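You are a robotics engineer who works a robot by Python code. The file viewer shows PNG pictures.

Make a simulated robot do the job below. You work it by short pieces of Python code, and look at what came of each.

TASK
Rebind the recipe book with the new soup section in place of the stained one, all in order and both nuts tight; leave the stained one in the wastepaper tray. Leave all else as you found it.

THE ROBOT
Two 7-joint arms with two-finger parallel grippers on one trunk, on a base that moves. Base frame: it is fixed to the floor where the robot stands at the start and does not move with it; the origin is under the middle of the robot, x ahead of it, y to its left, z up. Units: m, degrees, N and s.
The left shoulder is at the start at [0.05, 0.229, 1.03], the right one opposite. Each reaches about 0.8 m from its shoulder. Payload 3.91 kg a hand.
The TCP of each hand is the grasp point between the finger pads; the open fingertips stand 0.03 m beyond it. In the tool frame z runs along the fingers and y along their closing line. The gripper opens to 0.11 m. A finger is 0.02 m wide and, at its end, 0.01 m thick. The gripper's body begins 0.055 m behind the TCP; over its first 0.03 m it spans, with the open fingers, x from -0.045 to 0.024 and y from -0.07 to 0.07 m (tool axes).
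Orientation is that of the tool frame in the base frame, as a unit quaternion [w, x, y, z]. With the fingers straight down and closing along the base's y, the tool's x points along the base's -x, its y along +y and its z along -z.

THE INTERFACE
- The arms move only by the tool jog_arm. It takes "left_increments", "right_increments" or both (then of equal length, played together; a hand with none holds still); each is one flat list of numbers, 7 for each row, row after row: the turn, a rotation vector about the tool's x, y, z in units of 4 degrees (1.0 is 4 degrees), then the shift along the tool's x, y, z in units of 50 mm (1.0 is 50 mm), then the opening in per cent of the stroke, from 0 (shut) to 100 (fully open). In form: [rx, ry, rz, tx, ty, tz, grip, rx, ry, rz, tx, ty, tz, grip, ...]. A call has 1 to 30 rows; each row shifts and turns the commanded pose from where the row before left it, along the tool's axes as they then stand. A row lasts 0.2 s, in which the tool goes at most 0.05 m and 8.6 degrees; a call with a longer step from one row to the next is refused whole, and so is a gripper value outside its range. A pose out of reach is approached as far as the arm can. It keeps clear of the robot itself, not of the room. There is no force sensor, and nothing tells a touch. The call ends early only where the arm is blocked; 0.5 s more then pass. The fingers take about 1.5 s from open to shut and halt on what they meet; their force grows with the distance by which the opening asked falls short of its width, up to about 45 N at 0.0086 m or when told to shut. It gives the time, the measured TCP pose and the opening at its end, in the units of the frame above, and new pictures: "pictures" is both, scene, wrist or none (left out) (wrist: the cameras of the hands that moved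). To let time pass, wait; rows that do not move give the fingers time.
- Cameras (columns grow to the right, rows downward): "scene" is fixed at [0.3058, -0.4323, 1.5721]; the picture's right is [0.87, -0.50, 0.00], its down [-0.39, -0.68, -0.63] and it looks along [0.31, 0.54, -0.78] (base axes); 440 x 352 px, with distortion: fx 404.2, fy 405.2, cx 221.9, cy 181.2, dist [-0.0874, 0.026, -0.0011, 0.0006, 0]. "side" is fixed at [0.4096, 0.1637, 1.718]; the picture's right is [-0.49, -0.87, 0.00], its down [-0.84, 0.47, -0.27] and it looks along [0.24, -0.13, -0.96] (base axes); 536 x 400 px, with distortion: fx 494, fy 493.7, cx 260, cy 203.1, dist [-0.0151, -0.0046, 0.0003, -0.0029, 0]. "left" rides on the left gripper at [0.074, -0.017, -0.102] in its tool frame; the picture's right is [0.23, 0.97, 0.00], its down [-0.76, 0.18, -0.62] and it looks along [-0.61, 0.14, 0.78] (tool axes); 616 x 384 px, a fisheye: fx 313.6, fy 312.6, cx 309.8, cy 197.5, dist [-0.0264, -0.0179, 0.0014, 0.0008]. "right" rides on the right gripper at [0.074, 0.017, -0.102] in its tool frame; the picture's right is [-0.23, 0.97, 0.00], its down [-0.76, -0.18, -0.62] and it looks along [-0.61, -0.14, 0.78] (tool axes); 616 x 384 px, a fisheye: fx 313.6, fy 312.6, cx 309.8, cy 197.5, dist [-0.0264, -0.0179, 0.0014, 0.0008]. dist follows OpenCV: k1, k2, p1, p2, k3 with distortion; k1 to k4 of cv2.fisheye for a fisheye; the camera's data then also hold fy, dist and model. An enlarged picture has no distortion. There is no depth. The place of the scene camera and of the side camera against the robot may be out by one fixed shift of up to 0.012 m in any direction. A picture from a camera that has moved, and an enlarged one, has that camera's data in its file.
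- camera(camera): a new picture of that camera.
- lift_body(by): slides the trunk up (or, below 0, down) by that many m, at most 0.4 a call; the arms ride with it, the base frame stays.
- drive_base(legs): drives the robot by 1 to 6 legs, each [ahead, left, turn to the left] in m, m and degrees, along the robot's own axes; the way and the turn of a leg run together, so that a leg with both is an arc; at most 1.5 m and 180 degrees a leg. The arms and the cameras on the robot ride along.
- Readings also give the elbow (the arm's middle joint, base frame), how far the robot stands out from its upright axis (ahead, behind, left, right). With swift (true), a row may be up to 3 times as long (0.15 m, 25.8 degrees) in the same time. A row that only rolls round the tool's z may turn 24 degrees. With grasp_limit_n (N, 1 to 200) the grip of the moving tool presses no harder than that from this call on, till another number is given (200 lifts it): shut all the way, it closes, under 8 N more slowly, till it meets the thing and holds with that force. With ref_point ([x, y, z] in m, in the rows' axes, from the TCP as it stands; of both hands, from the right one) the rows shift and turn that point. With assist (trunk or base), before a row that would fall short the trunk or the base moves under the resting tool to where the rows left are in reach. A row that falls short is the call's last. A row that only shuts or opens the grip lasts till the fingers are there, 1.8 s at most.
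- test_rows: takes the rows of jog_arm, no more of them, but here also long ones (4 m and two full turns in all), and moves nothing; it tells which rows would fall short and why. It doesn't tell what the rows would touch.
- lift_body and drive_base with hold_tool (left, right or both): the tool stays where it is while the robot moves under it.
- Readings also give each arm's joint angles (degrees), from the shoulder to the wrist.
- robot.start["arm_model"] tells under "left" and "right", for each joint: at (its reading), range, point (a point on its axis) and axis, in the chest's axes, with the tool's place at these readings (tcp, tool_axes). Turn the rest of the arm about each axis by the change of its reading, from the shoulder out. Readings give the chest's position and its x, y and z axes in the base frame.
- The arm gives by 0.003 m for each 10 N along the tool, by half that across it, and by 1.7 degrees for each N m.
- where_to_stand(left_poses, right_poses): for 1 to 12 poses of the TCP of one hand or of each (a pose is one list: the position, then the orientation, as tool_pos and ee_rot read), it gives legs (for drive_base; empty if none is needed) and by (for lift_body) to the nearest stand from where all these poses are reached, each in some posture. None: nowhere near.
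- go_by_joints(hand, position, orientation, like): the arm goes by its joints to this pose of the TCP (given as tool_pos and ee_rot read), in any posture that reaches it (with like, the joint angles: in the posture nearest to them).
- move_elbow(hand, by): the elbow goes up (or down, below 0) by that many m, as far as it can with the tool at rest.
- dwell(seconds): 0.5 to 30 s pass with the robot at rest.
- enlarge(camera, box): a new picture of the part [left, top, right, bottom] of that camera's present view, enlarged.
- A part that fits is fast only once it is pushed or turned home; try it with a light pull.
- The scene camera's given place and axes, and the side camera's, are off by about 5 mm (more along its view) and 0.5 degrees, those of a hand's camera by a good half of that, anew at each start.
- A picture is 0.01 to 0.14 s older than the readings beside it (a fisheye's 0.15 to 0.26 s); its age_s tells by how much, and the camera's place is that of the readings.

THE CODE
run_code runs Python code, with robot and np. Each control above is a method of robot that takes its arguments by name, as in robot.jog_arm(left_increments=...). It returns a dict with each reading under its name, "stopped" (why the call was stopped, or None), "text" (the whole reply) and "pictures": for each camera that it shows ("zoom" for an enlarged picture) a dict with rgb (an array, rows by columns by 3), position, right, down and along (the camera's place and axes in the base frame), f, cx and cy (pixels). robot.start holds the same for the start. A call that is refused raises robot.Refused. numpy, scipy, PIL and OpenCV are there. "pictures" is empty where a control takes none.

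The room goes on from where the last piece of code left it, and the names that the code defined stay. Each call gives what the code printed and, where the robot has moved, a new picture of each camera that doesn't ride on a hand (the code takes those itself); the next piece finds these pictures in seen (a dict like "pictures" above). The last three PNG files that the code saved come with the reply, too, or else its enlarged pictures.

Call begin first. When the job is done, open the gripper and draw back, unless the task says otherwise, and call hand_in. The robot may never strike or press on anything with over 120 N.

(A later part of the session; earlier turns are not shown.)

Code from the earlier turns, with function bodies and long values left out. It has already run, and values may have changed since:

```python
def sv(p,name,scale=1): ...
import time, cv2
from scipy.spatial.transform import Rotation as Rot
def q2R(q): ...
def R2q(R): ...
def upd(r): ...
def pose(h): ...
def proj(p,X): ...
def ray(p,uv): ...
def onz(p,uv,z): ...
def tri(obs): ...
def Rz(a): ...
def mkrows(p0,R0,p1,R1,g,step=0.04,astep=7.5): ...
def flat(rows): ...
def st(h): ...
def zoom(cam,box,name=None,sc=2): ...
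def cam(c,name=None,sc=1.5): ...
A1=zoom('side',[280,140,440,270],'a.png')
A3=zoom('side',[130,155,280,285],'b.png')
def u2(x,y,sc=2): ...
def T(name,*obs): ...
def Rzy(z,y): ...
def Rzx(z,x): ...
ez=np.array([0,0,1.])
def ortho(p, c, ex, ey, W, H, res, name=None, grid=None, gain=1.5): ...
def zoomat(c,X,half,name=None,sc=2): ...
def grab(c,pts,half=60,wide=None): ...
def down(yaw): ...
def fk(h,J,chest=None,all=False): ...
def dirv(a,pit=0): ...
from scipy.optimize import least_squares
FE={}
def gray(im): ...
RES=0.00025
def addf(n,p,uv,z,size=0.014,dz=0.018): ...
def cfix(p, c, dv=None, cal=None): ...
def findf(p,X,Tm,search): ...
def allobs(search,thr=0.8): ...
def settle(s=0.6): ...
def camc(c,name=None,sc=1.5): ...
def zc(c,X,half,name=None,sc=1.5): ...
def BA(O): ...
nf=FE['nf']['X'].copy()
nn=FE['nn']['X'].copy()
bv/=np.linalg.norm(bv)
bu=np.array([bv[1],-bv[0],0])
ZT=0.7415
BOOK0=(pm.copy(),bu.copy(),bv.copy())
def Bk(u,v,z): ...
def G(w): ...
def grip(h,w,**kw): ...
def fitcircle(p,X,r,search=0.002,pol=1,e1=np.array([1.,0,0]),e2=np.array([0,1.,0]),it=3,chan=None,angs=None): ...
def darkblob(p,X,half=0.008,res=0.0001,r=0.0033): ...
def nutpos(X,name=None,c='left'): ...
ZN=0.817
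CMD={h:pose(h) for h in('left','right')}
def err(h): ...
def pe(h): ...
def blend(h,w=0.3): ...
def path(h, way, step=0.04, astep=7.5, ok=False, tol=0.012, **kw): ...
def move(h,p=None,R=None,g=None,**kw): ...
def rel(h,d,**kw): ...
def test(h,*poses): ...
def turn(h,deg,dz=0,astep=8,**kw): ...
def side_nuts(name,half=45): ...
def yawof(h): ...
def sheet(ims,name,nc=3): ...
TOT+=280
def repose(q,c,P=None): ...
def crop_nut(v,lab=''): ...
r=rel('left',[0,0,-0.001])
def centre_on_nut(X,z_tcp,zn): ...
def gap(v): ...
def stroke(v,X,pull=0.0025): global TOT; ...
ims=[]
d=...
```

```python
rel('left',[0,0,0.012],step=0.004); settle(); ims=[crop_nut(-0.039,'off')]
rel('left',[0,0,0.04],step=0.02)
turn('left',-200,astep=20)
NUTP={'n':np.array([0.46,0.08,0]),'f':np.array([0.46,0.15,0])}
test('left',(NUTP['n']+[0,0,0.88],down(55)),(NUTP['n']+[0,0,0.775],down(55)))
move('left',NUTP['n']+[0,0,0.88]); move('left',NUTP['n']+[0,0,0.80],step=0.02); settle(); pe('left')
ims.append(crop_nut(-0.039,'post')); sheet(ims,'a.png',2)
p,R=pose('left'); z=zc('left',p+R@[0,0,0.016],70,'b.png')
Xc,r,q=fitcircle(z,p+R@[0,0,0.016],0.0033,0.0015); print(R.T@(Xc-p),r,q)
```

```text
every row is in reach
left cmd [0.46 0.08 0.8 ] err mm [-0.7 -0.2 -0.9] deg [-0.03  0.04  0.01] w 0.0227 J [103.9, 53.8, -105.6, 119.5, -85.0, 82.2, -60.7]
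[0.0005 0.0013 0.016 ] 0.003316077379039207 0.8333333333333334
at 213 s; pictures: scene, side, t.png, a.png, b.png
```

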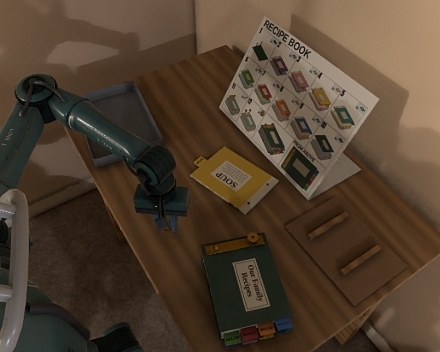

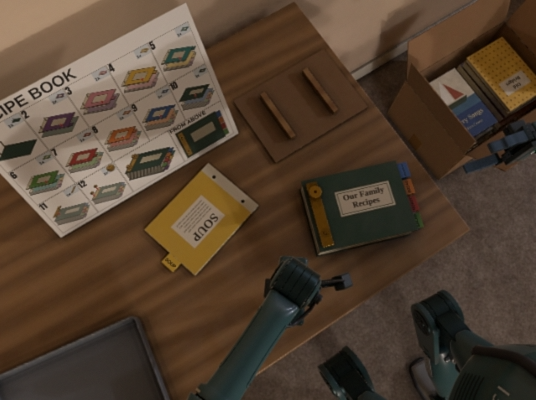

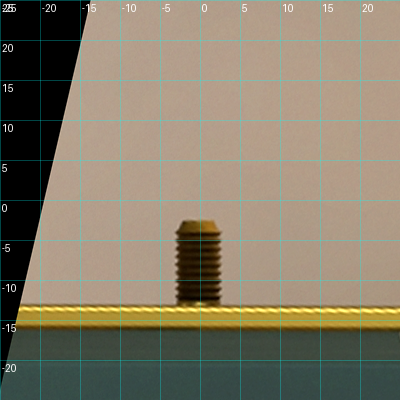

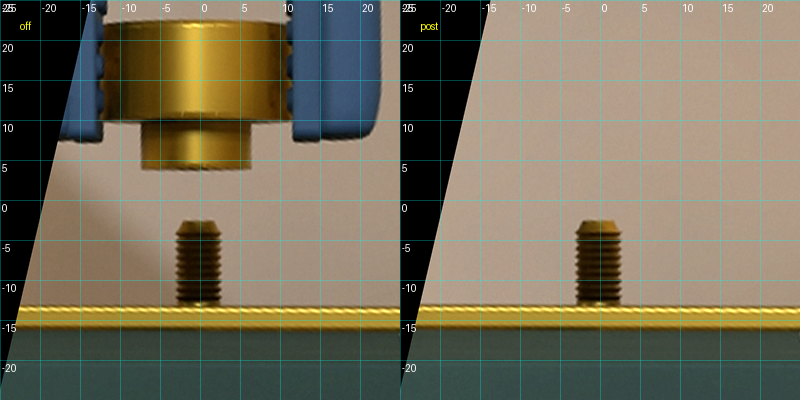

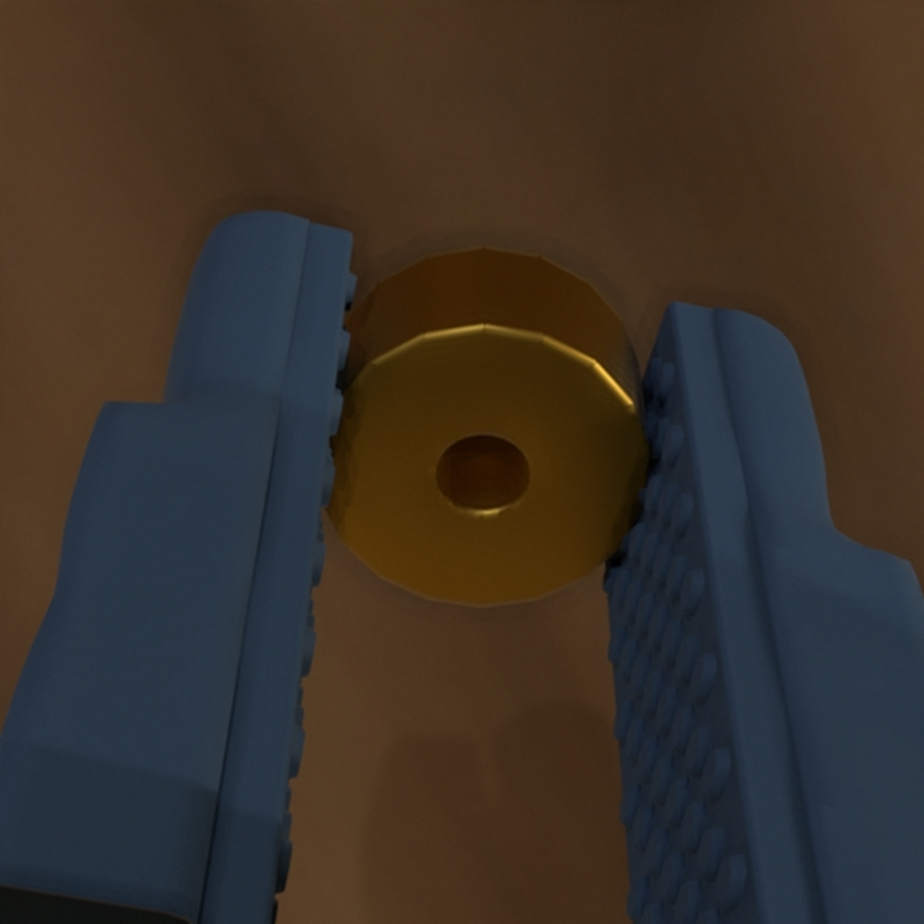

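```python
raw=cam('left'); print(R.T@(raw['position']-p))
ortho(z,p+R@[0.01,0,0.015],R[:,1],-R[:,2],0.06,0.05,0.00007,'a.png',0.005,2)
move('left',NUTP['n']+[0,0,0.778],step=0.008); move('left',NUTP['n']+[0,0,0.7748],step=0.002); settle(); pe('left')
grip('left',0.04); settle(0.5)
rel('left',[0,0,0.04],step=0.015); settle()
Xn,r,q=nutpos(NUTP['n']+[0,0,ZT+0.018],'b.png'); print(Xn,r,q); NUTP['n']=Xn*[1,1,0]
```

```text
[ 0.0742 -0.0169 -0.1023]
left cmd [0.46   0.08   0.7748] err mm [ 0.6  0.  -0.9] deg [-0.03  0.04  0.01] w 0.0227 J [100.9, 53.5, -107.0, 119.3, -88.3, 79.8, -60.3]
[0.46   0.0799 0.7595] 0.0032793640219323864 1.0
at 218 s; pictures: scene, side, a.png, b.png
```

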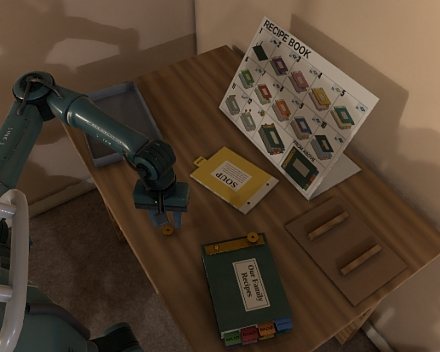

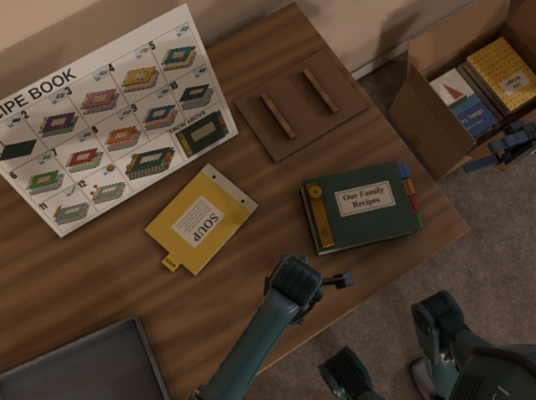

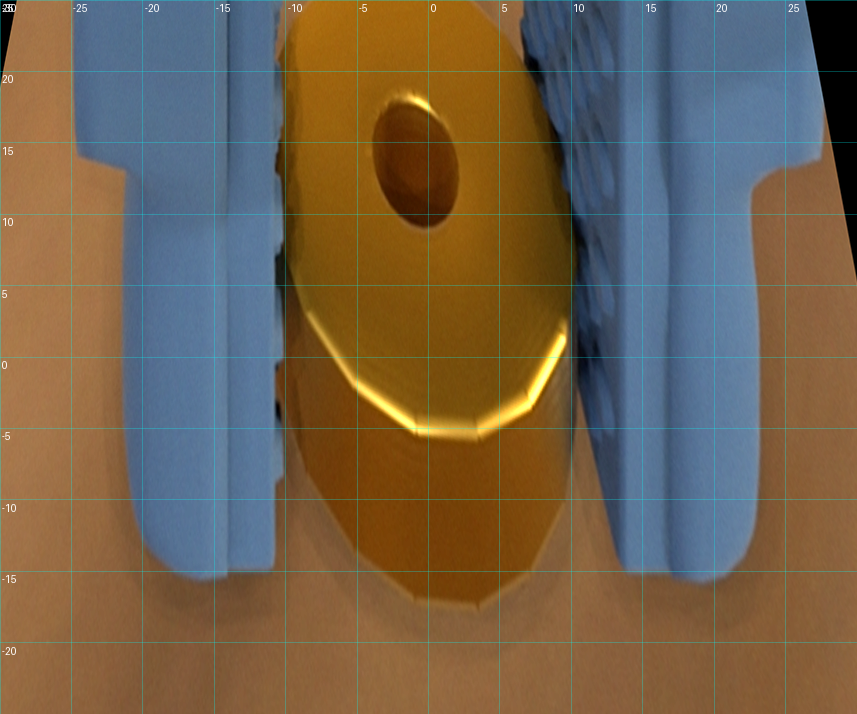

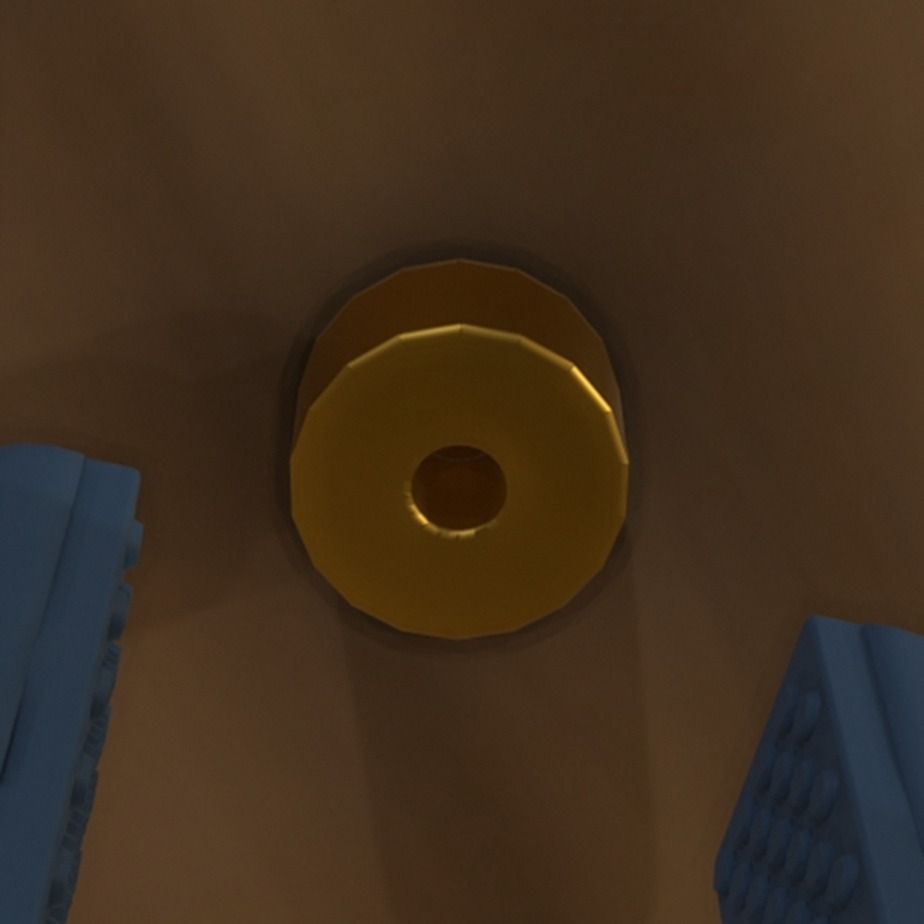

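```python
move('left',NUTP['n']+[0,0,0.88]); move('left',[nf[0],nf[1],0.88],down(-25)); settle(); blend('left',0.5); pe('left')
Xn,r,q=nutpos([nf[0],nf[1],ZN]); print(Xn,r,q)
move('left',[Xn[0],Xn[1],0.8325],step=0.015); centre_on_nut(Xn,0.8325,ZN); pe('left')
ims=[crop_nut(0.041,'before')]
grip('left',0.0); turn('left',40,astep=5); settle(); ims.append(crop_nut(0.041,'40')); zoom('side',[280,140,440,270],'b.png',1.5)
sheet(ims,'a.png',2)
```

```text
left cmd [ 0.6015 -0.0633  0.879 ] err mm [-0.8 -0.3 -1. ] deg [ 0.06 -0.01  0.09] w 0.0398 J [102.4, 16.9, -94.4, 72.3, -78.5, 92.9, -149.8]
[ 0.6015 -0.0642  0.817 ] 0.0033266732275970203 1.0
nut offset mm [-0.1  0.3 -0. ] r 3.36 1.0
left cmd [ 0.6014 -0.0636  0.8325] err mm [-0.2  0.4 -1.6] deg [ 0.04 -0.01  0.06] w 0.0398 J [98.2, 17.4, -96.2, 74.0, -81.4, 88.6, -148.9]
at 227 s; pictures: scene, side, t.png, b.png, a.png
```

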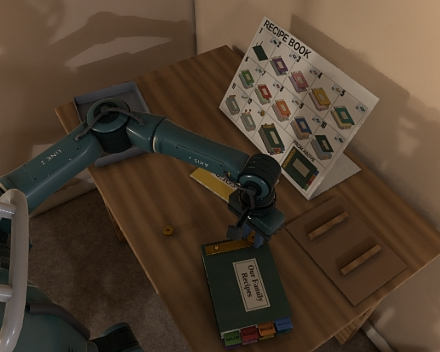

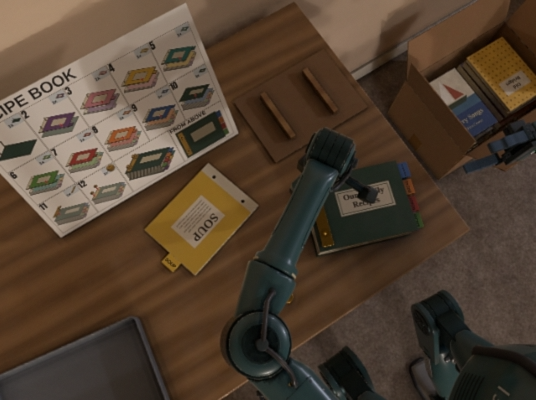

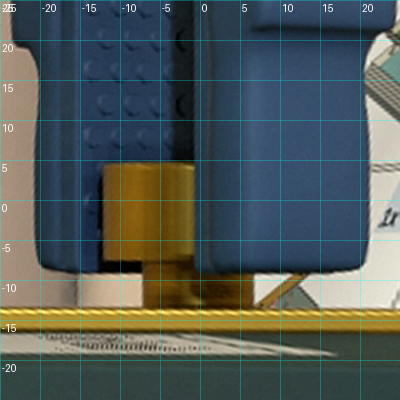

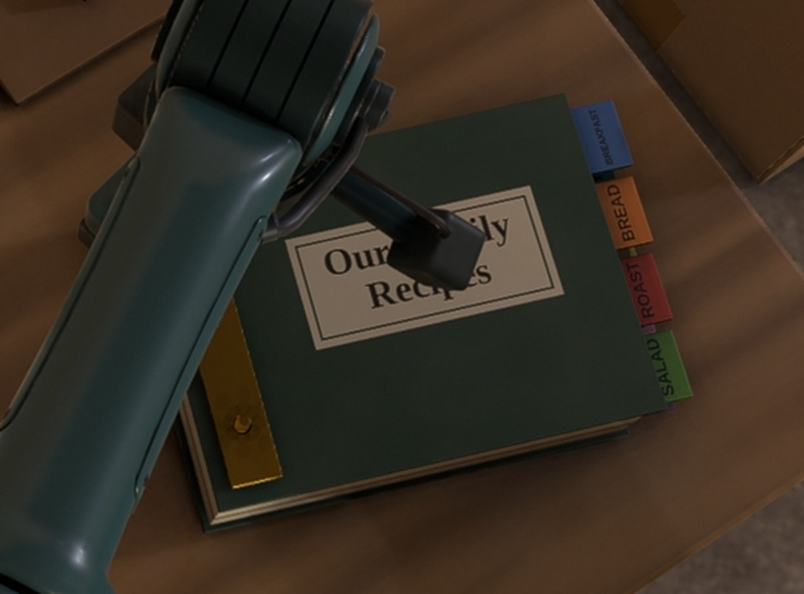

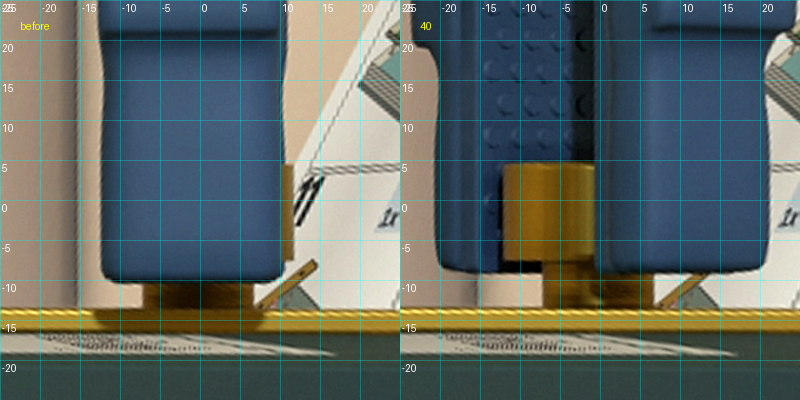

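```python
turn('left',240,dz=0.0007,astep=10); TOT=280; ims=[]
for k in range(4):
    grip('left',0.034); turn('left',-280,astep=22)
    zn=0.8168+TOT/360*0.001
    centre_on_nut(nf,zn+0.0155,zn)
    grip('left',0.0); turn('left',280,dz=0.00078,astep=10); TOT+=280; settle(); ims.append(crop_nut(0.041,'%d'%TOT))
d=stroke(0.041,nf); print(d)
sheet(ims,'a.png',3)
```

```text
nut offset mm [ 0.2 -0.4 -0. ] r 3.33 1.0
nut offset mm [ 0.5 -0.9 -0. ] r 3.34 1.0
nut offset mm [ 2.6 -0.4 -0. ] r 3.35 1.0
nut offset mm [ 0.4  0.9 -0. ] r 3.36 1.0
nut offset mm [-0.6 -0.2 -0. ] r 3.34 1.0
1680 [[np.float64(820.81), np.float64(796.19)], [np.float64(820.44), np.float64(808.56), np.float64(799.31), np.float64(796.19)]] [[np.float64(823.31), np.float64(796.19)], [np.float64(823.06), np.float64(811.06), np.float64(799.44), np.float64(796.19)]]
99
at 293 s; pictures: scene, side, t.png, a.png
```

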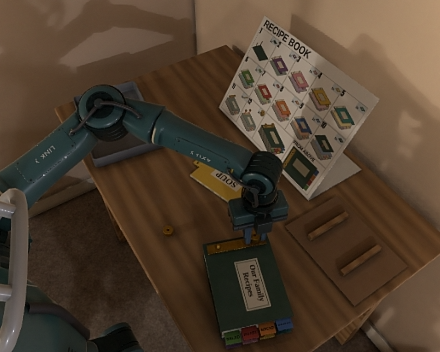

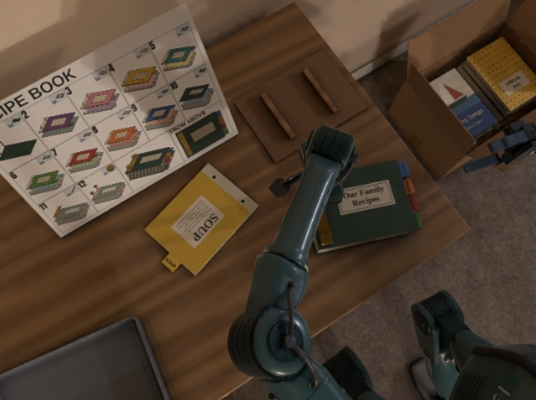

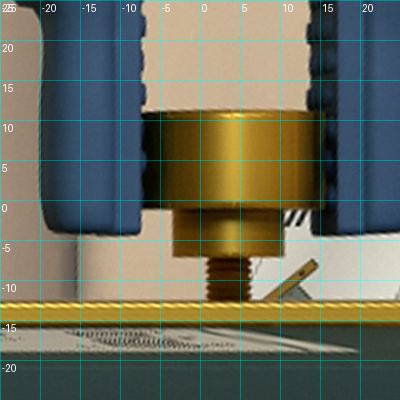

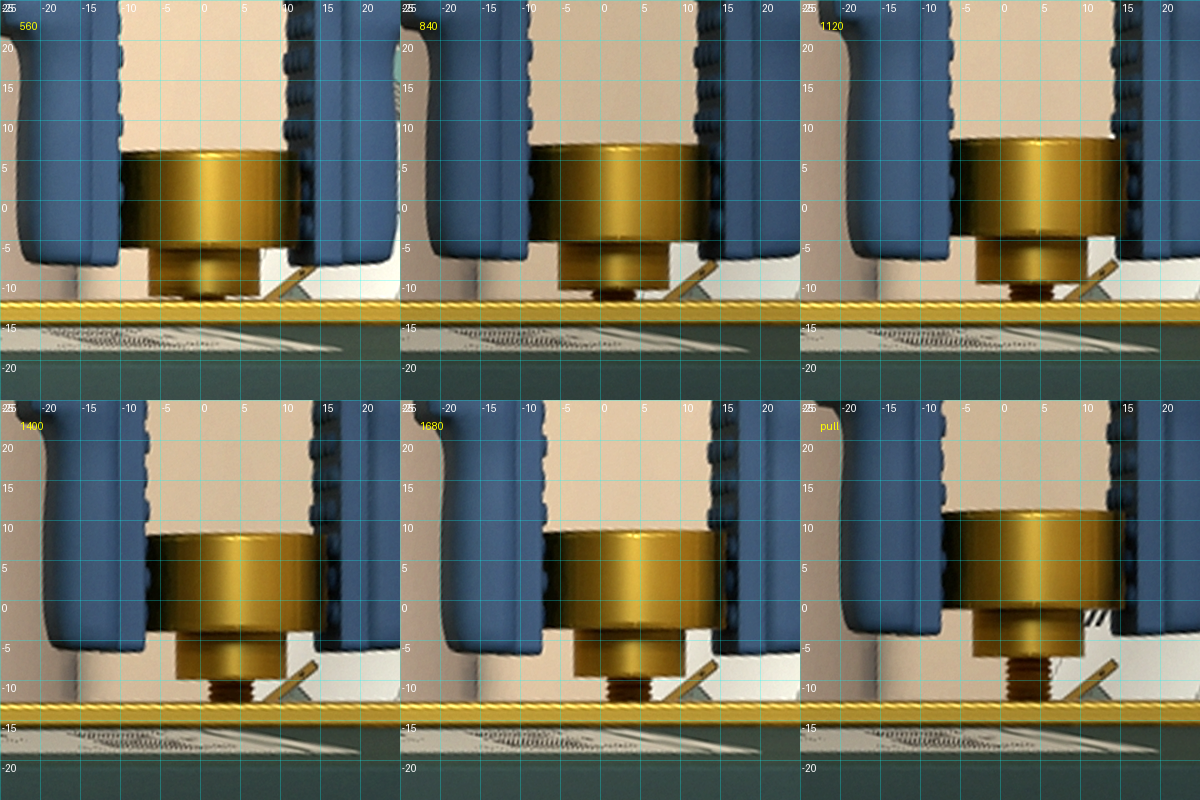

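```python
rel('left',[0,0,0.012],step=0.004); rel('left',[0,0,0.04],step=0.02)
turn('left',-200,astep=20)
move('left',NUTP['f']+[0,0,0.88]); move('left',NUTP['f']+[0,0,0.80],step=0.02); settle(); blend('left',0.5); pe('left')
p,R=pose('left'); z=zc('left',p+R@[0,0,0.016],70)
Xc,r,q=fitcircle(z,p+R@[0,0,0.016],0.0033,0.002); print(R.T@(Xc-p),r,q)
move('left',NUTP['f']+[0,0,0.778],step=0.008); move('left',NUTP['f']+[0,0,0.7748],step=0.002); settle(); pe('left')
grip('left',0.04); settle(0.5)
rel('left',[0,0,0.04],step=0.015); settle()
Xn,r,q=nutpos(NUTP['f']+[0,0,ZT+0.018]); print(Xn,r,q); NUTP['f']=Xn*[1,1,0]
zs=zc('side',Bk(0.08,0,0.796),72); ortho(zs,Bk(0.09,0,0.7965),bu,bv,0.26,0.18,0.00025,'a.png',0.01,1.8)
zs=zc('side',Bk(0,0,0.8),36,'b.png',2);
```

```text
left cmd [0.4616 0.1513 0.7985] err mm [ 1.5  1.3 -1.5] deg [-0.05 -0.15 -0.15] w 0.0225 J [101.4, 65.9, -102.3, 118.5, -87.0, 85.9, -73.1]
[-0.0002  0.0017  0.016 ] 0.0033388462799204474 0.8666666666666667
left cmd [0.46   0.15   0.7748] err mm [-0.3  0.7  0.5] deg [-0.05 -0.15 -0.15] w 0.0225 J [98.4, 65.8, -103.6, 118.9, -90.0, 83.0, -72.4]
[0.4597 0.1512 0.7595] 0.003286064600556299 1.0
at 307 s; pictures: scene, side, a.png, b.png
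```

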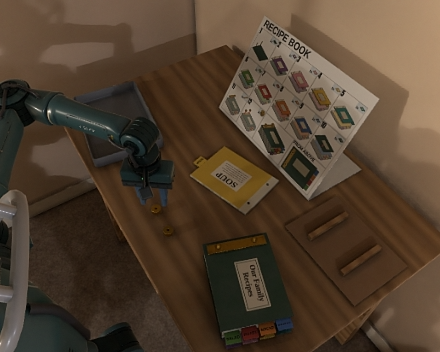

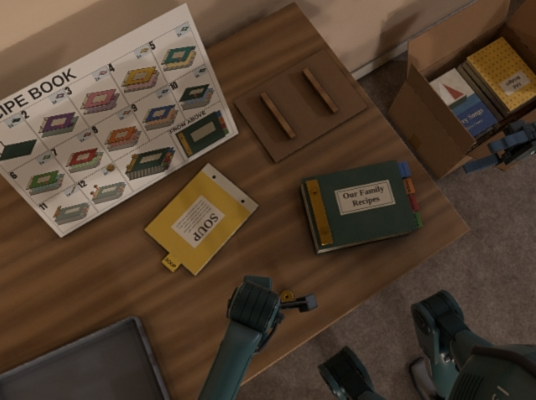

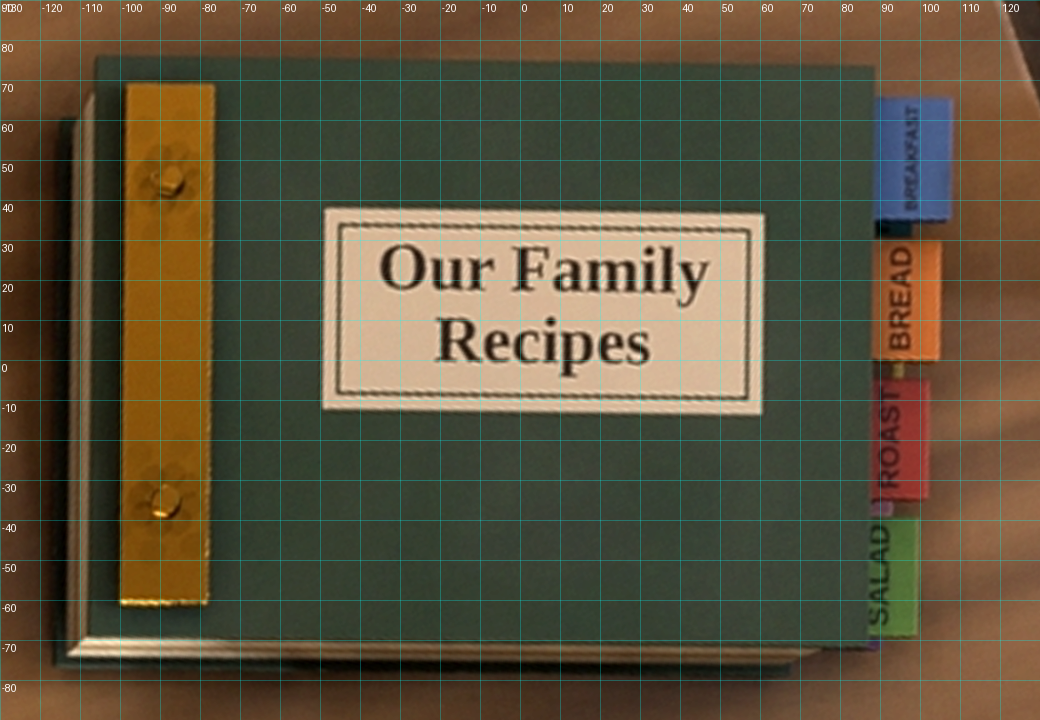

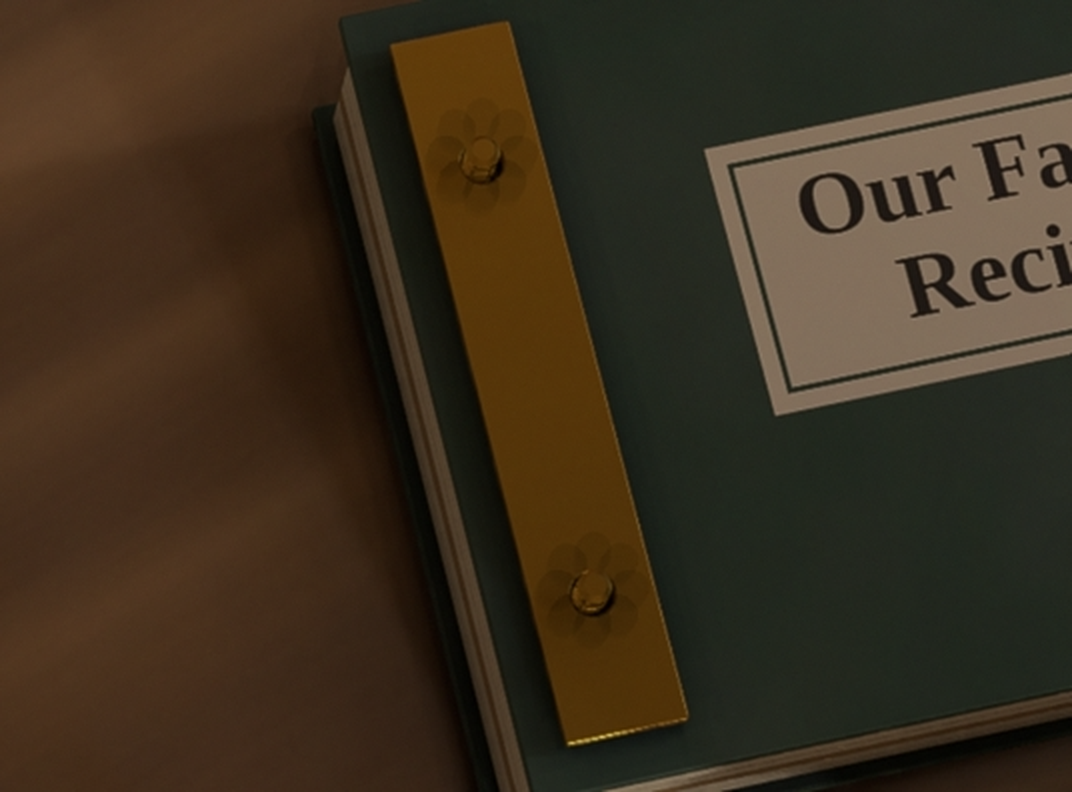

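```python
def mkobj(p,o,R,pts,size=0.018):
    ob=[]
    for l in pts:
        l=np.array([l[0],l[1],l[2] if len(l)>2 else 0.]); ob.append((l,gray(ortho(p,o+R@l,R[:,0],R[:,1],size,size,RES))))
    return ob
def match(p,X,R,Tm,search):
    uv=proj(p,X)[0]; H,W=p['rgb'].shape[:2]
    if not(8<uv[0]<W-8 and 8<uv[1]<H-8): return None
    sz=Tm.shape[0]*RES+2*search
    Gm=gray(ortho(p,X,R[:,0],R[:,1],sz,sz,RES))
    m=cv2.matchTemplate(Gm,Tm,cv2.TM_CCOEFF_NORMED); _,sc,_,(x,y)=cv2.minMaxLoc(m)
    if not(0<x<m.shape[1]-1 and 0<y<m.shape[0]-1): return None
    dx=0.5*(m[y,x-1]-m[y,x+1])/(m[y,x-1]-2*m[y,x]+m[y,x+1]); dy=0.5*(m[y-1,x]-m[y+1,x])/(m[y-1,x]-2*m[y,x]+m[y+1,x])
    Y=X+R[:,0]*(x+dx-(m.shape[1]-1)/2)*RES-R[:,1]*(y+dy-(m.shape[0]-1)/2)*RES
    return Y,sc
def track(ob,o,R,pics,dof=3,search=0.008,thr=0.8,verbose=True):
    o=np.array(o,float)
    for it,srch in enumerate((search,0.003,0.002)):
        obs=[]
        for p in pics:
            for l,Tm in ob:
                m=match(p,o+R@l,R,Tm,srch)
                if m and m[1]>(thr if it else thr-0.1):
                    c=np.array(p['position']); d=m[0]-c; obs.append((l,c,d/np.linalg.norm(d)))
        if len(obs)<2: print('track: too few',len(obs)); return None
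        def full(x):
            if dof==3: return o+[x[0],x[1],0],Rot.from_rotvec([0,0,x[2]]).as_matrix()@R
            return o+x[:3],Rot.from_rotvec(x[3:]).as_matrix()@R
        def res(x):
            o2,R2=full(x); r=[]
            for l,c,d in obs:
                e=o2+R2@l-c; r.append((e-d*(e@d))/0.00015)
            return np.r_[np.ravel(r),x/0.05]
        s=least_squares(res,np.zeros(dof),loss='cauchy' if it else 'soft_l1',f_scale=2,x_scale=0.001); o,R=full(s.x)
    e=np.linalg.norm(s.fun[:-dof].reshape(-1,3),axis=1)*0.15
    if verbose: print('track n',len(obs),'med mm %.2f max %.2f'%(np.median(e),e.max()),'o',o,'yaw %.2f pitch(up at fore) %.2f roll %.2f'%(np.degrees(np.arctan2(R[1,0],R[0,0])),np.degrees(np.arcsin(R[2,0])),np.degrees(np.arcsin(R[2,1]))))
    return o,R
# cover's frame: orientation from the label's edges
lu=(FE['L2']['X']-FE['L1']['X']+FE['L3']['X']-FE['L4']['X'])*[1,1,0]; lu/=np.linalg.norm(lu); lv=np.cross(ez,lu); print(np.degrees(np.arctan2(lu[1],lu[0])),np.degrees(np.arctan2(BOOK0[1][1],BOOK0[1][0])))
RC0=np.stack([lu,lv,ez],1); oC0=BOOK0[0]+ez*0.7962
COVER=mkobj(cfix(A1,'side'),oC0,RC0,[(RC0.T@(FE[n]['X']-oC0))[:2] for n in('L1','L2','L3','L4','O','y','R','s')]+[(0.095,0.02),(0.095,0.0),(0.176,0.049),(0.176,0.072),(0.176,-0.072)][:2])
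nu=(FE['M4']['X']-FE['M1']['X']+FE['M3']['X']-FE['M2']['X'])*[1,1,0]; nu/=np.linalg.norm(nu); RS0=np.stack([nu,np.cross(ez,nu),ez],1); oS0=(FE['h1']['X']+FE['h2']['X'])/2*[1,1,0]+ez*0.7474
print(np.degrees(np.arctan2(nu[1],nu[0])))
SOUP=mkobj(cfix(A3,'side'),oS0,RS0,[(RS0.T@(FE[n]['X']-oS0))[:2] for n in('M1','M2','M3','M4','S','P','tab','h1','h2')]+[(0.092,0.02),(0.06,-0.01),(0.11,-0.02)],0.016)
zs=zc('side',Bk(0.08,0,0.796),60); zn_=zc('scene',Bk(0.08,0,0.796),50)
oC,RC=track(COVER,oC0,RC0,[zs]); track(COVER,oC,RC,[zn_]); track(COVER,oC,RC,[zs,zn_],6)
pm=oC*[1,1,0]; bu=RC[:,0].copy(); bv=RC[:,1].copy()
YB=np.degrees(np.arctan2(bv[1],bv[0])); print(YB)
move('left',[0.46,0.15,0.88]); move('left',Bk(0,0,0.88),down(YB),g=G(0.04)); settle(); blend('left',0.5); pe('left')
move('left',Bk(0,0,0.845),step=0.015); settle()
z=zc('left',Bk(0,0,0.799),150,'a.png'); ortho(z,Bk(0,0,0.7992),bv,-bu,0.15,0.06,0.000125,'b.png',0.005,1.8); pe('left')
z=repose(zc('right',Bk(0,0,0.81),45),'right'); ortho(z,Bk(0,0,0.815),bv,ez,0.14,0.06,0.000125,'c.png',0.005,1.8);
```

```text
-107.09249436801856 -106.77424472175252
109.27892273010256
track n 10 med mm 0.03 max 0.07 o [ 0.5672 -0.0535  0.7962] yaw -107.63 pitch(up at fore) 0.00 roll 0.00
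track n 10 med mm 0.05 max 0.07 o [ 0.5671 -0.0531  0.7962] yaw -107.62 pitch(up at fore) 0.00 roll 0.00
track n 20 med mm 0.10 max 0.13 o [ 0.567  -0.0533  0.797 ] yaw -107.60 pitch(up at fore) -0.16 roll -0.07
-17.627714309630896
left cmd [ 0.567  -0.0536  0.8795] err mm [-0.2 -0.1 -0.6] deg [0.01 0.06 0.13] w 0.0394 J [102.3, 22.2, -92.4, 83.5, -78.9, 93.6, -136.1]
left cmd [ 0.5672 -0.0535  0.845 ] err mm [-0.7  0.  -1.9] deg [0.01 0.06 0.13] w 0.0394 J [99.0, 22.7, -93.9, 84.9, -81.6, 90.4, -135.6]
at 312 s; pictures: scene, side, a.png, b.png, c.png
```

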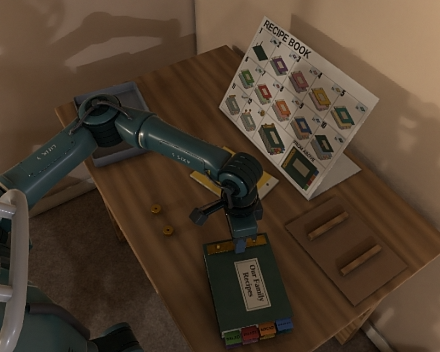

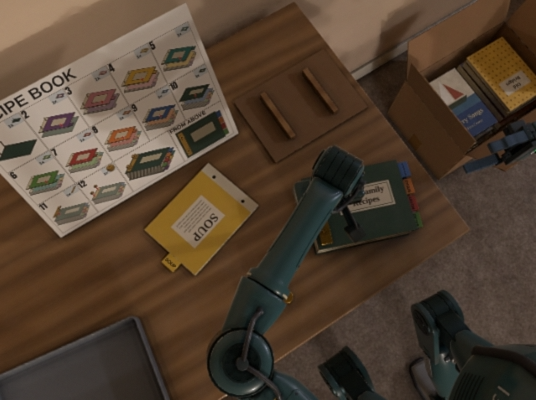

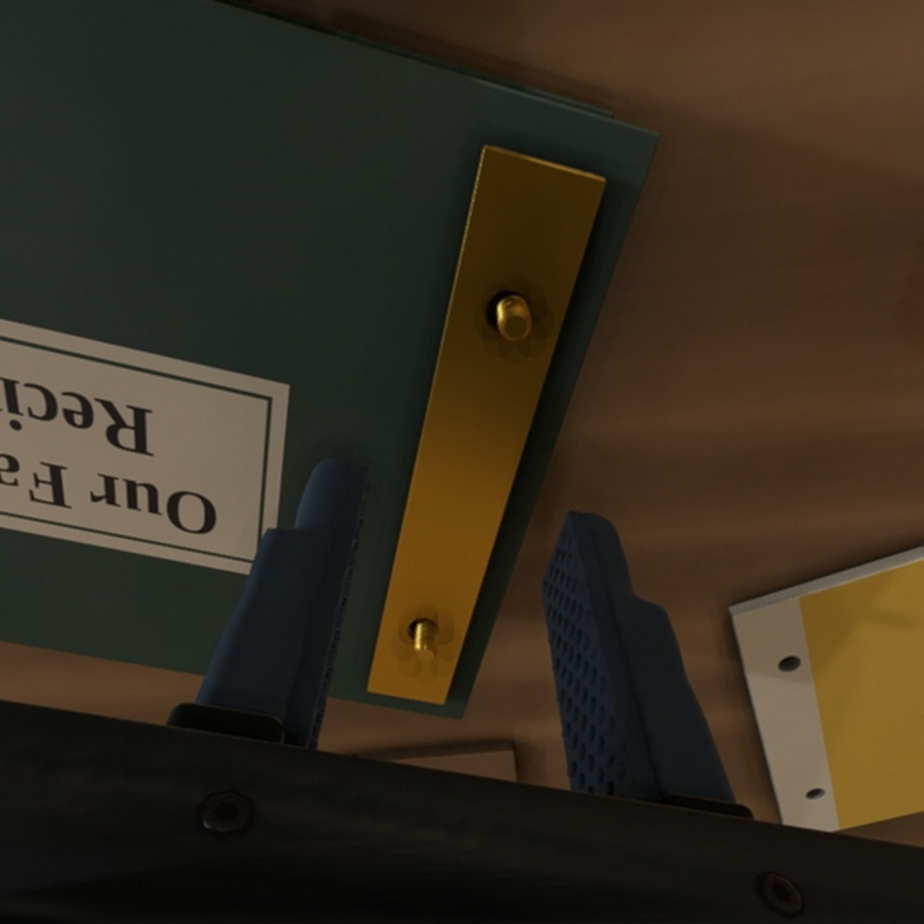

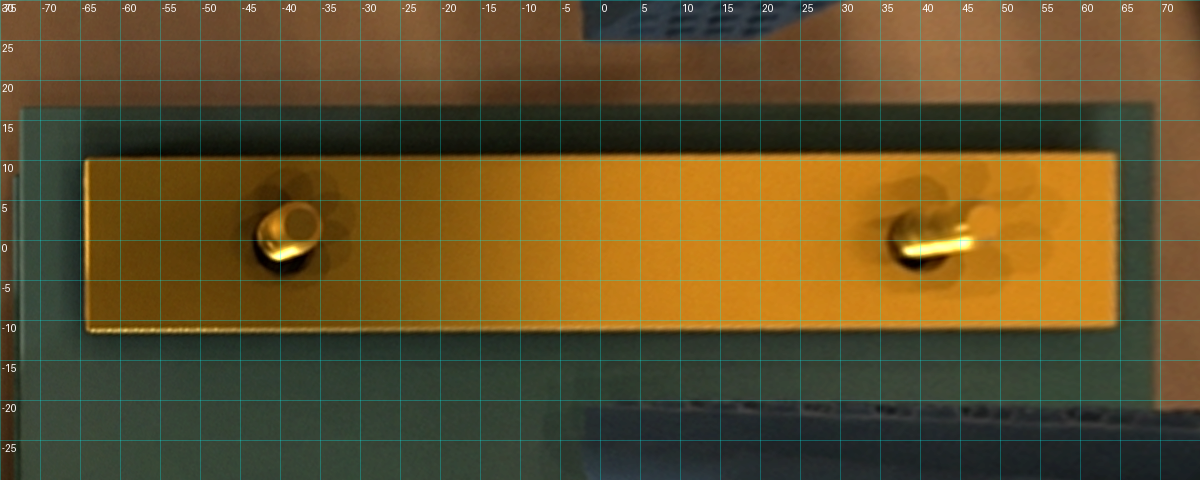

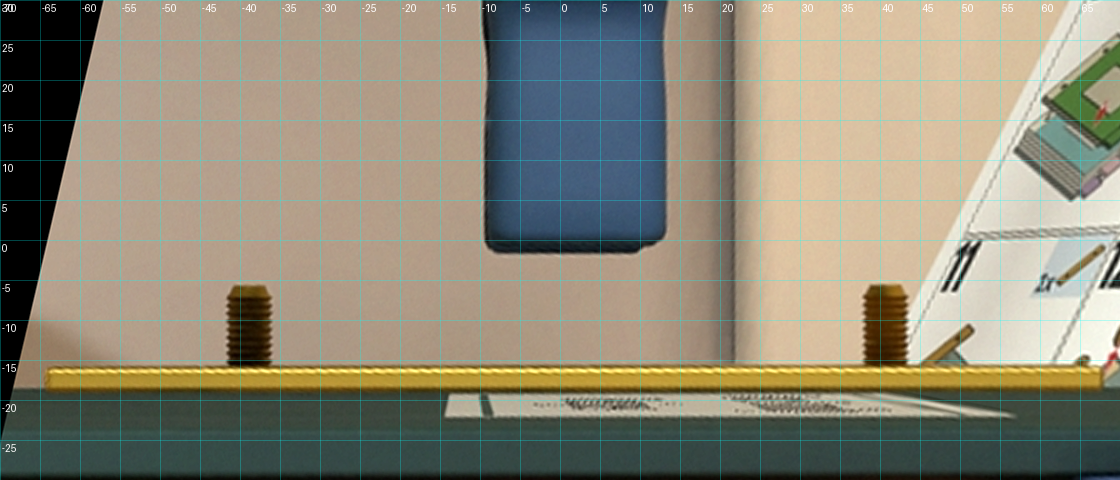

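```python
def sideview(name,X=None,W=0.14,H=0.06,half=45):
    X=Bk(0,0,0.815) if X is None else X
    z=repose(zc('right',X,half),'right'); ortho(z,X,bv,ez,W,H,W/1120,name,0.005,1.8); return z
grip('left',0.029)
rel('left',[0,0,-0.0145],step=0.005); rel('left',[0,0,-0.0025],step=0.002); settle(); pe('left'); sideview('a.png')
grip('left',0.0,grasp_limit_n=25); settle(); pe('left')
rel('left',[0,0,0.005],step=0.002); settle(); sideview('b.png'); zc('left',Bk(0,0,0.803),150,'c.png');
```

```text
left cmd [ 0.5672 -0.0535  0.828 ] err mm [ 1.   0.1 -0.9] deg [0.01 0.06 0.13] w 0.0289 J [97.5, 22.6, -94.7, 85.1, -82.9, 88.9, -135.4]
left cmd [ 0.5672 -0.0535  0.828 ] err mm [ 1.4 -1.1  0.3] deg [ 0.33 -0.11  0.13] w 0.0212 J [97.6, 22.5, -94.8, 85.1, -83.0, 89.0, -135.2]
at 319 s; pictures: scene, side, a.png, b.png, c.png
```

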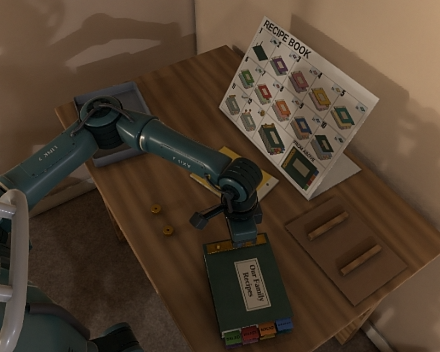

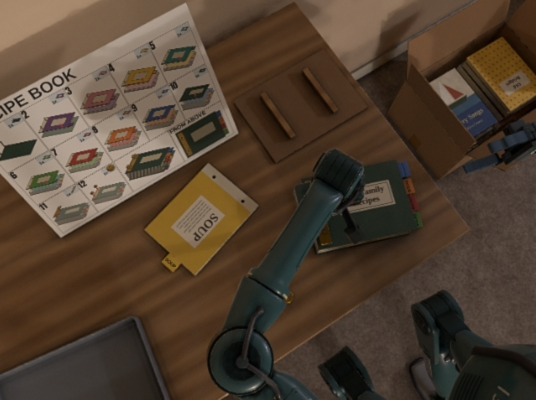

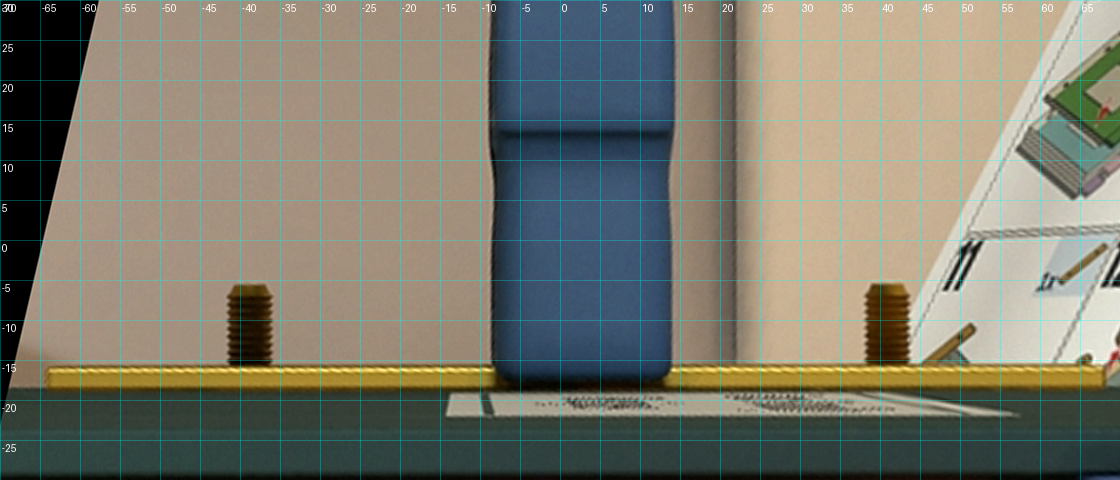

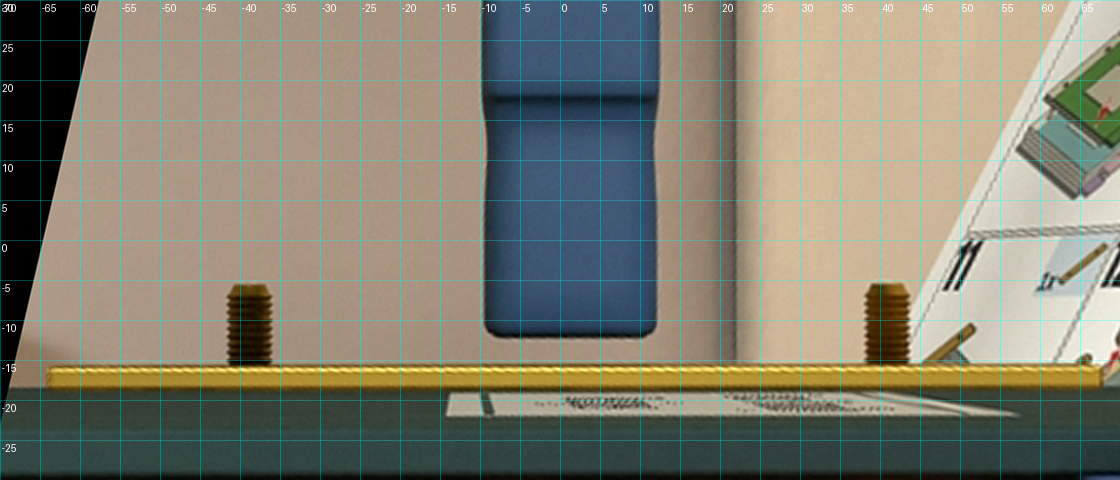

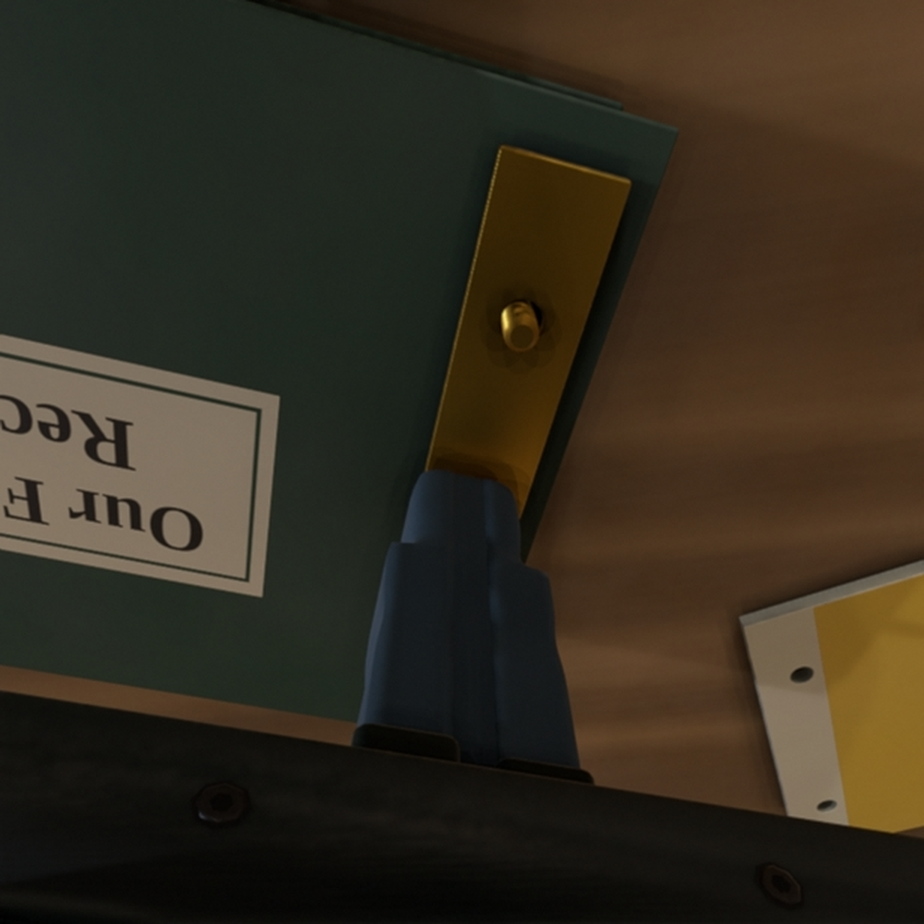

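```python
grip('left',0.029)
rel('left',[0,0,-0.005],step=0.0025); rel('left',[0,0,-0.0025],step=0.001); settle(); pe('left'); sideview('a.png')
grip('left',0.0,grasp_limit_n=20); settle(); pe('left'); sideview('b.png')
rel('left',[0,0,0.007],step=0.002); settle(); pe('left'); sideview('c.png');
```

```text
left cmd [ 0.5672 -0.0535  0.8255] err mm [-1.4 -0.9  0.8] deg [ 0.1  -0.07  0.13] w 0.0292 J [97.4, 22.8, -94.7, 85.6, -83.1, 88.8, -135.1]
left cmd [ 0.5672 -0.0535  0.8255] err mm [-0.5  0.2 -0. ] deg [ 0.1  -0.07  0.  ] w 0.0213 J [97.4, 22.9, -94.7, 85.7, -83.2, 88.8, -135.2]
left cmd [ 0.5672 -0.0535  0.8325] err mm [-0.3 -0.2 -0.9] deg [ 0.33 -0.11  0.  ] w 0.0213 J [97.9, 22.8, -94.4, 85.6, -82.9, 89.4, -135.1]
at 325 s; pictures: scene, side, a.png, b.png, c.png
```

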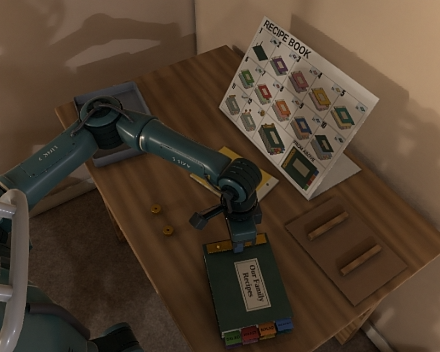

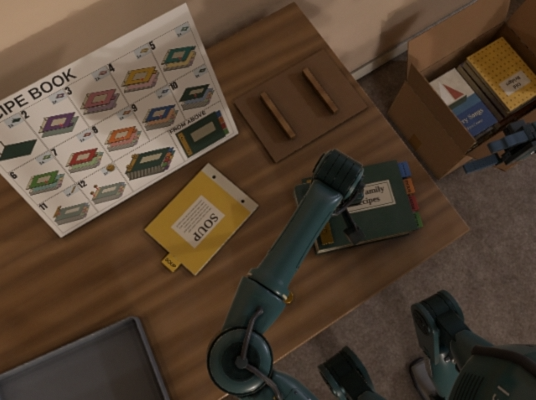

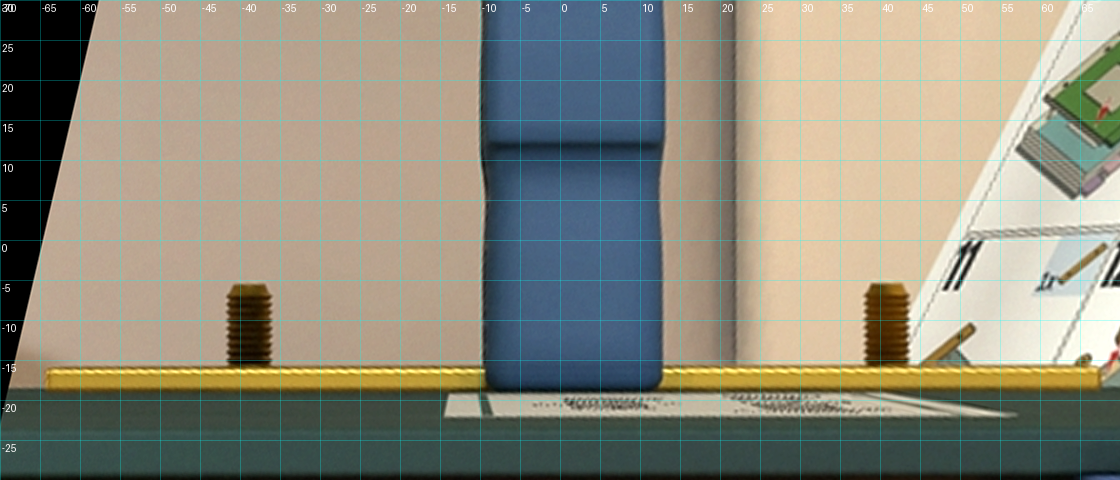

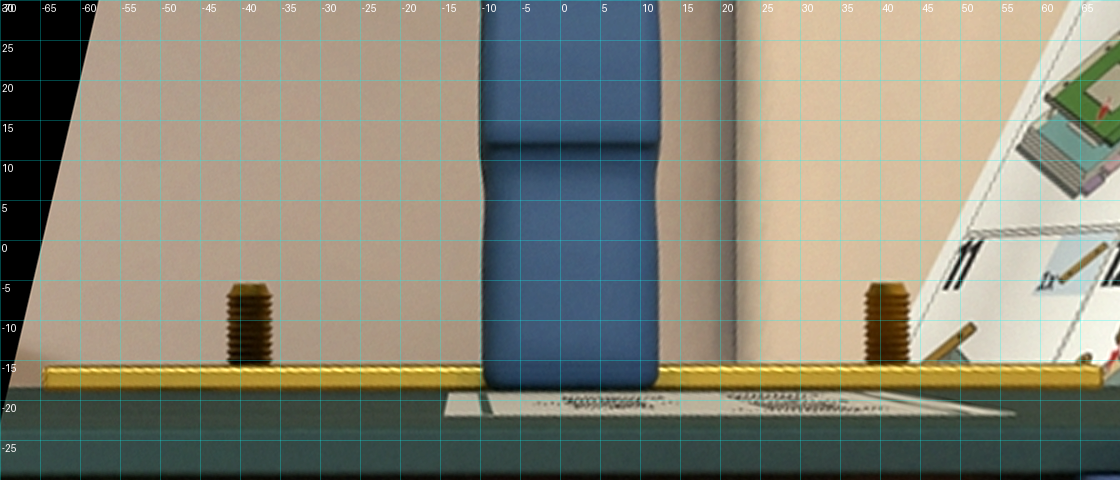

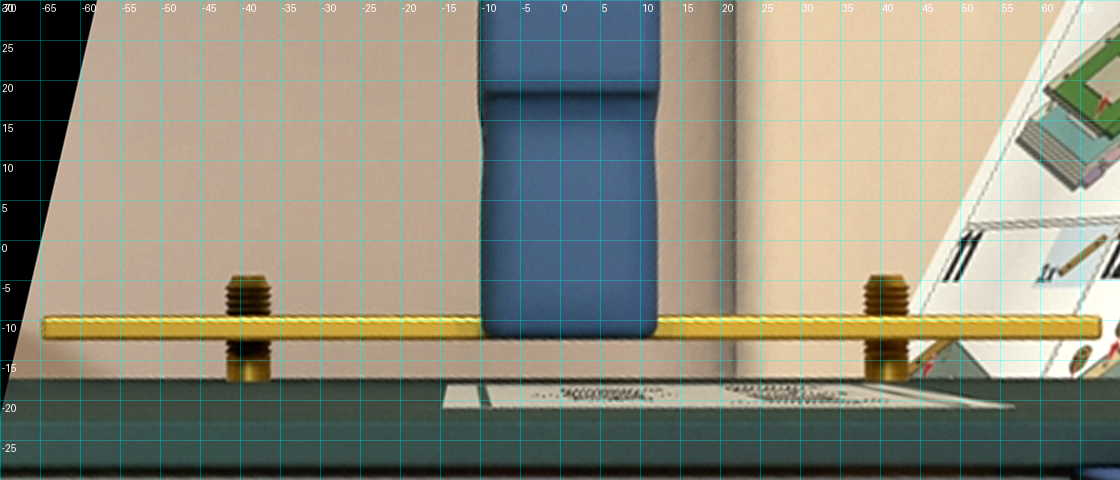

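```python
rel('left',[0,0,0.012],step=0.003); rel('left',[0,0,0.03],step=0.01); settle(); pe('left')
STRP=np.array([0.47,0.225,0])
test('left',(STRP+[0,0,0.87],down(0)),(STRP+[0,0,0.772],down(0)))
move('left',STRP+[0,0,0.87],down(0),step=0.025); move('left',STRP+[0,0,0.79],step=0.02); settle(); blend('left',0.5); pe('left')
cam('left','a.png')
move('left',STRP+[0,0,0.775],step=0.005); move('left',STRP+[0,0,0.7712],step=0.0015); settle(); pe('left')
grip('left',0.032); settle(0.5); rel('left',[0,0,0.05],step=0.015); settle(); cam('left','b.png')
```

```text
left cmd [ 0.5672 -0.0535  0.8745] err mm [-0.8 -0.3 -1.3] deg [-0.01 -0.06 -0.22] w 0.0213 J [101.4, 22.2, -91.8, 83.8, -79.9, 93.6, -136.0]
every row is in reach
left cmd [0.4706 0.2242 0.7896] err mm [ 0.5 -0.9 -0.4] deg [0.11 0.   0.  ] w 0.0213 J [94.5, 73.9, -96.3, 112.4, -89.9, 87.8, -141.7]
left cmd [0.47   0.225  0.7712] err mm [ 0.  -0.4  0.6] deg [0.11 0.   0.  ] w 0.0213 J [92.2, 74.0, -97.2, 112.3, -91.7, 85.2, -141.8]
at 338 s; pictures: scene, side, a.png, b.png
```

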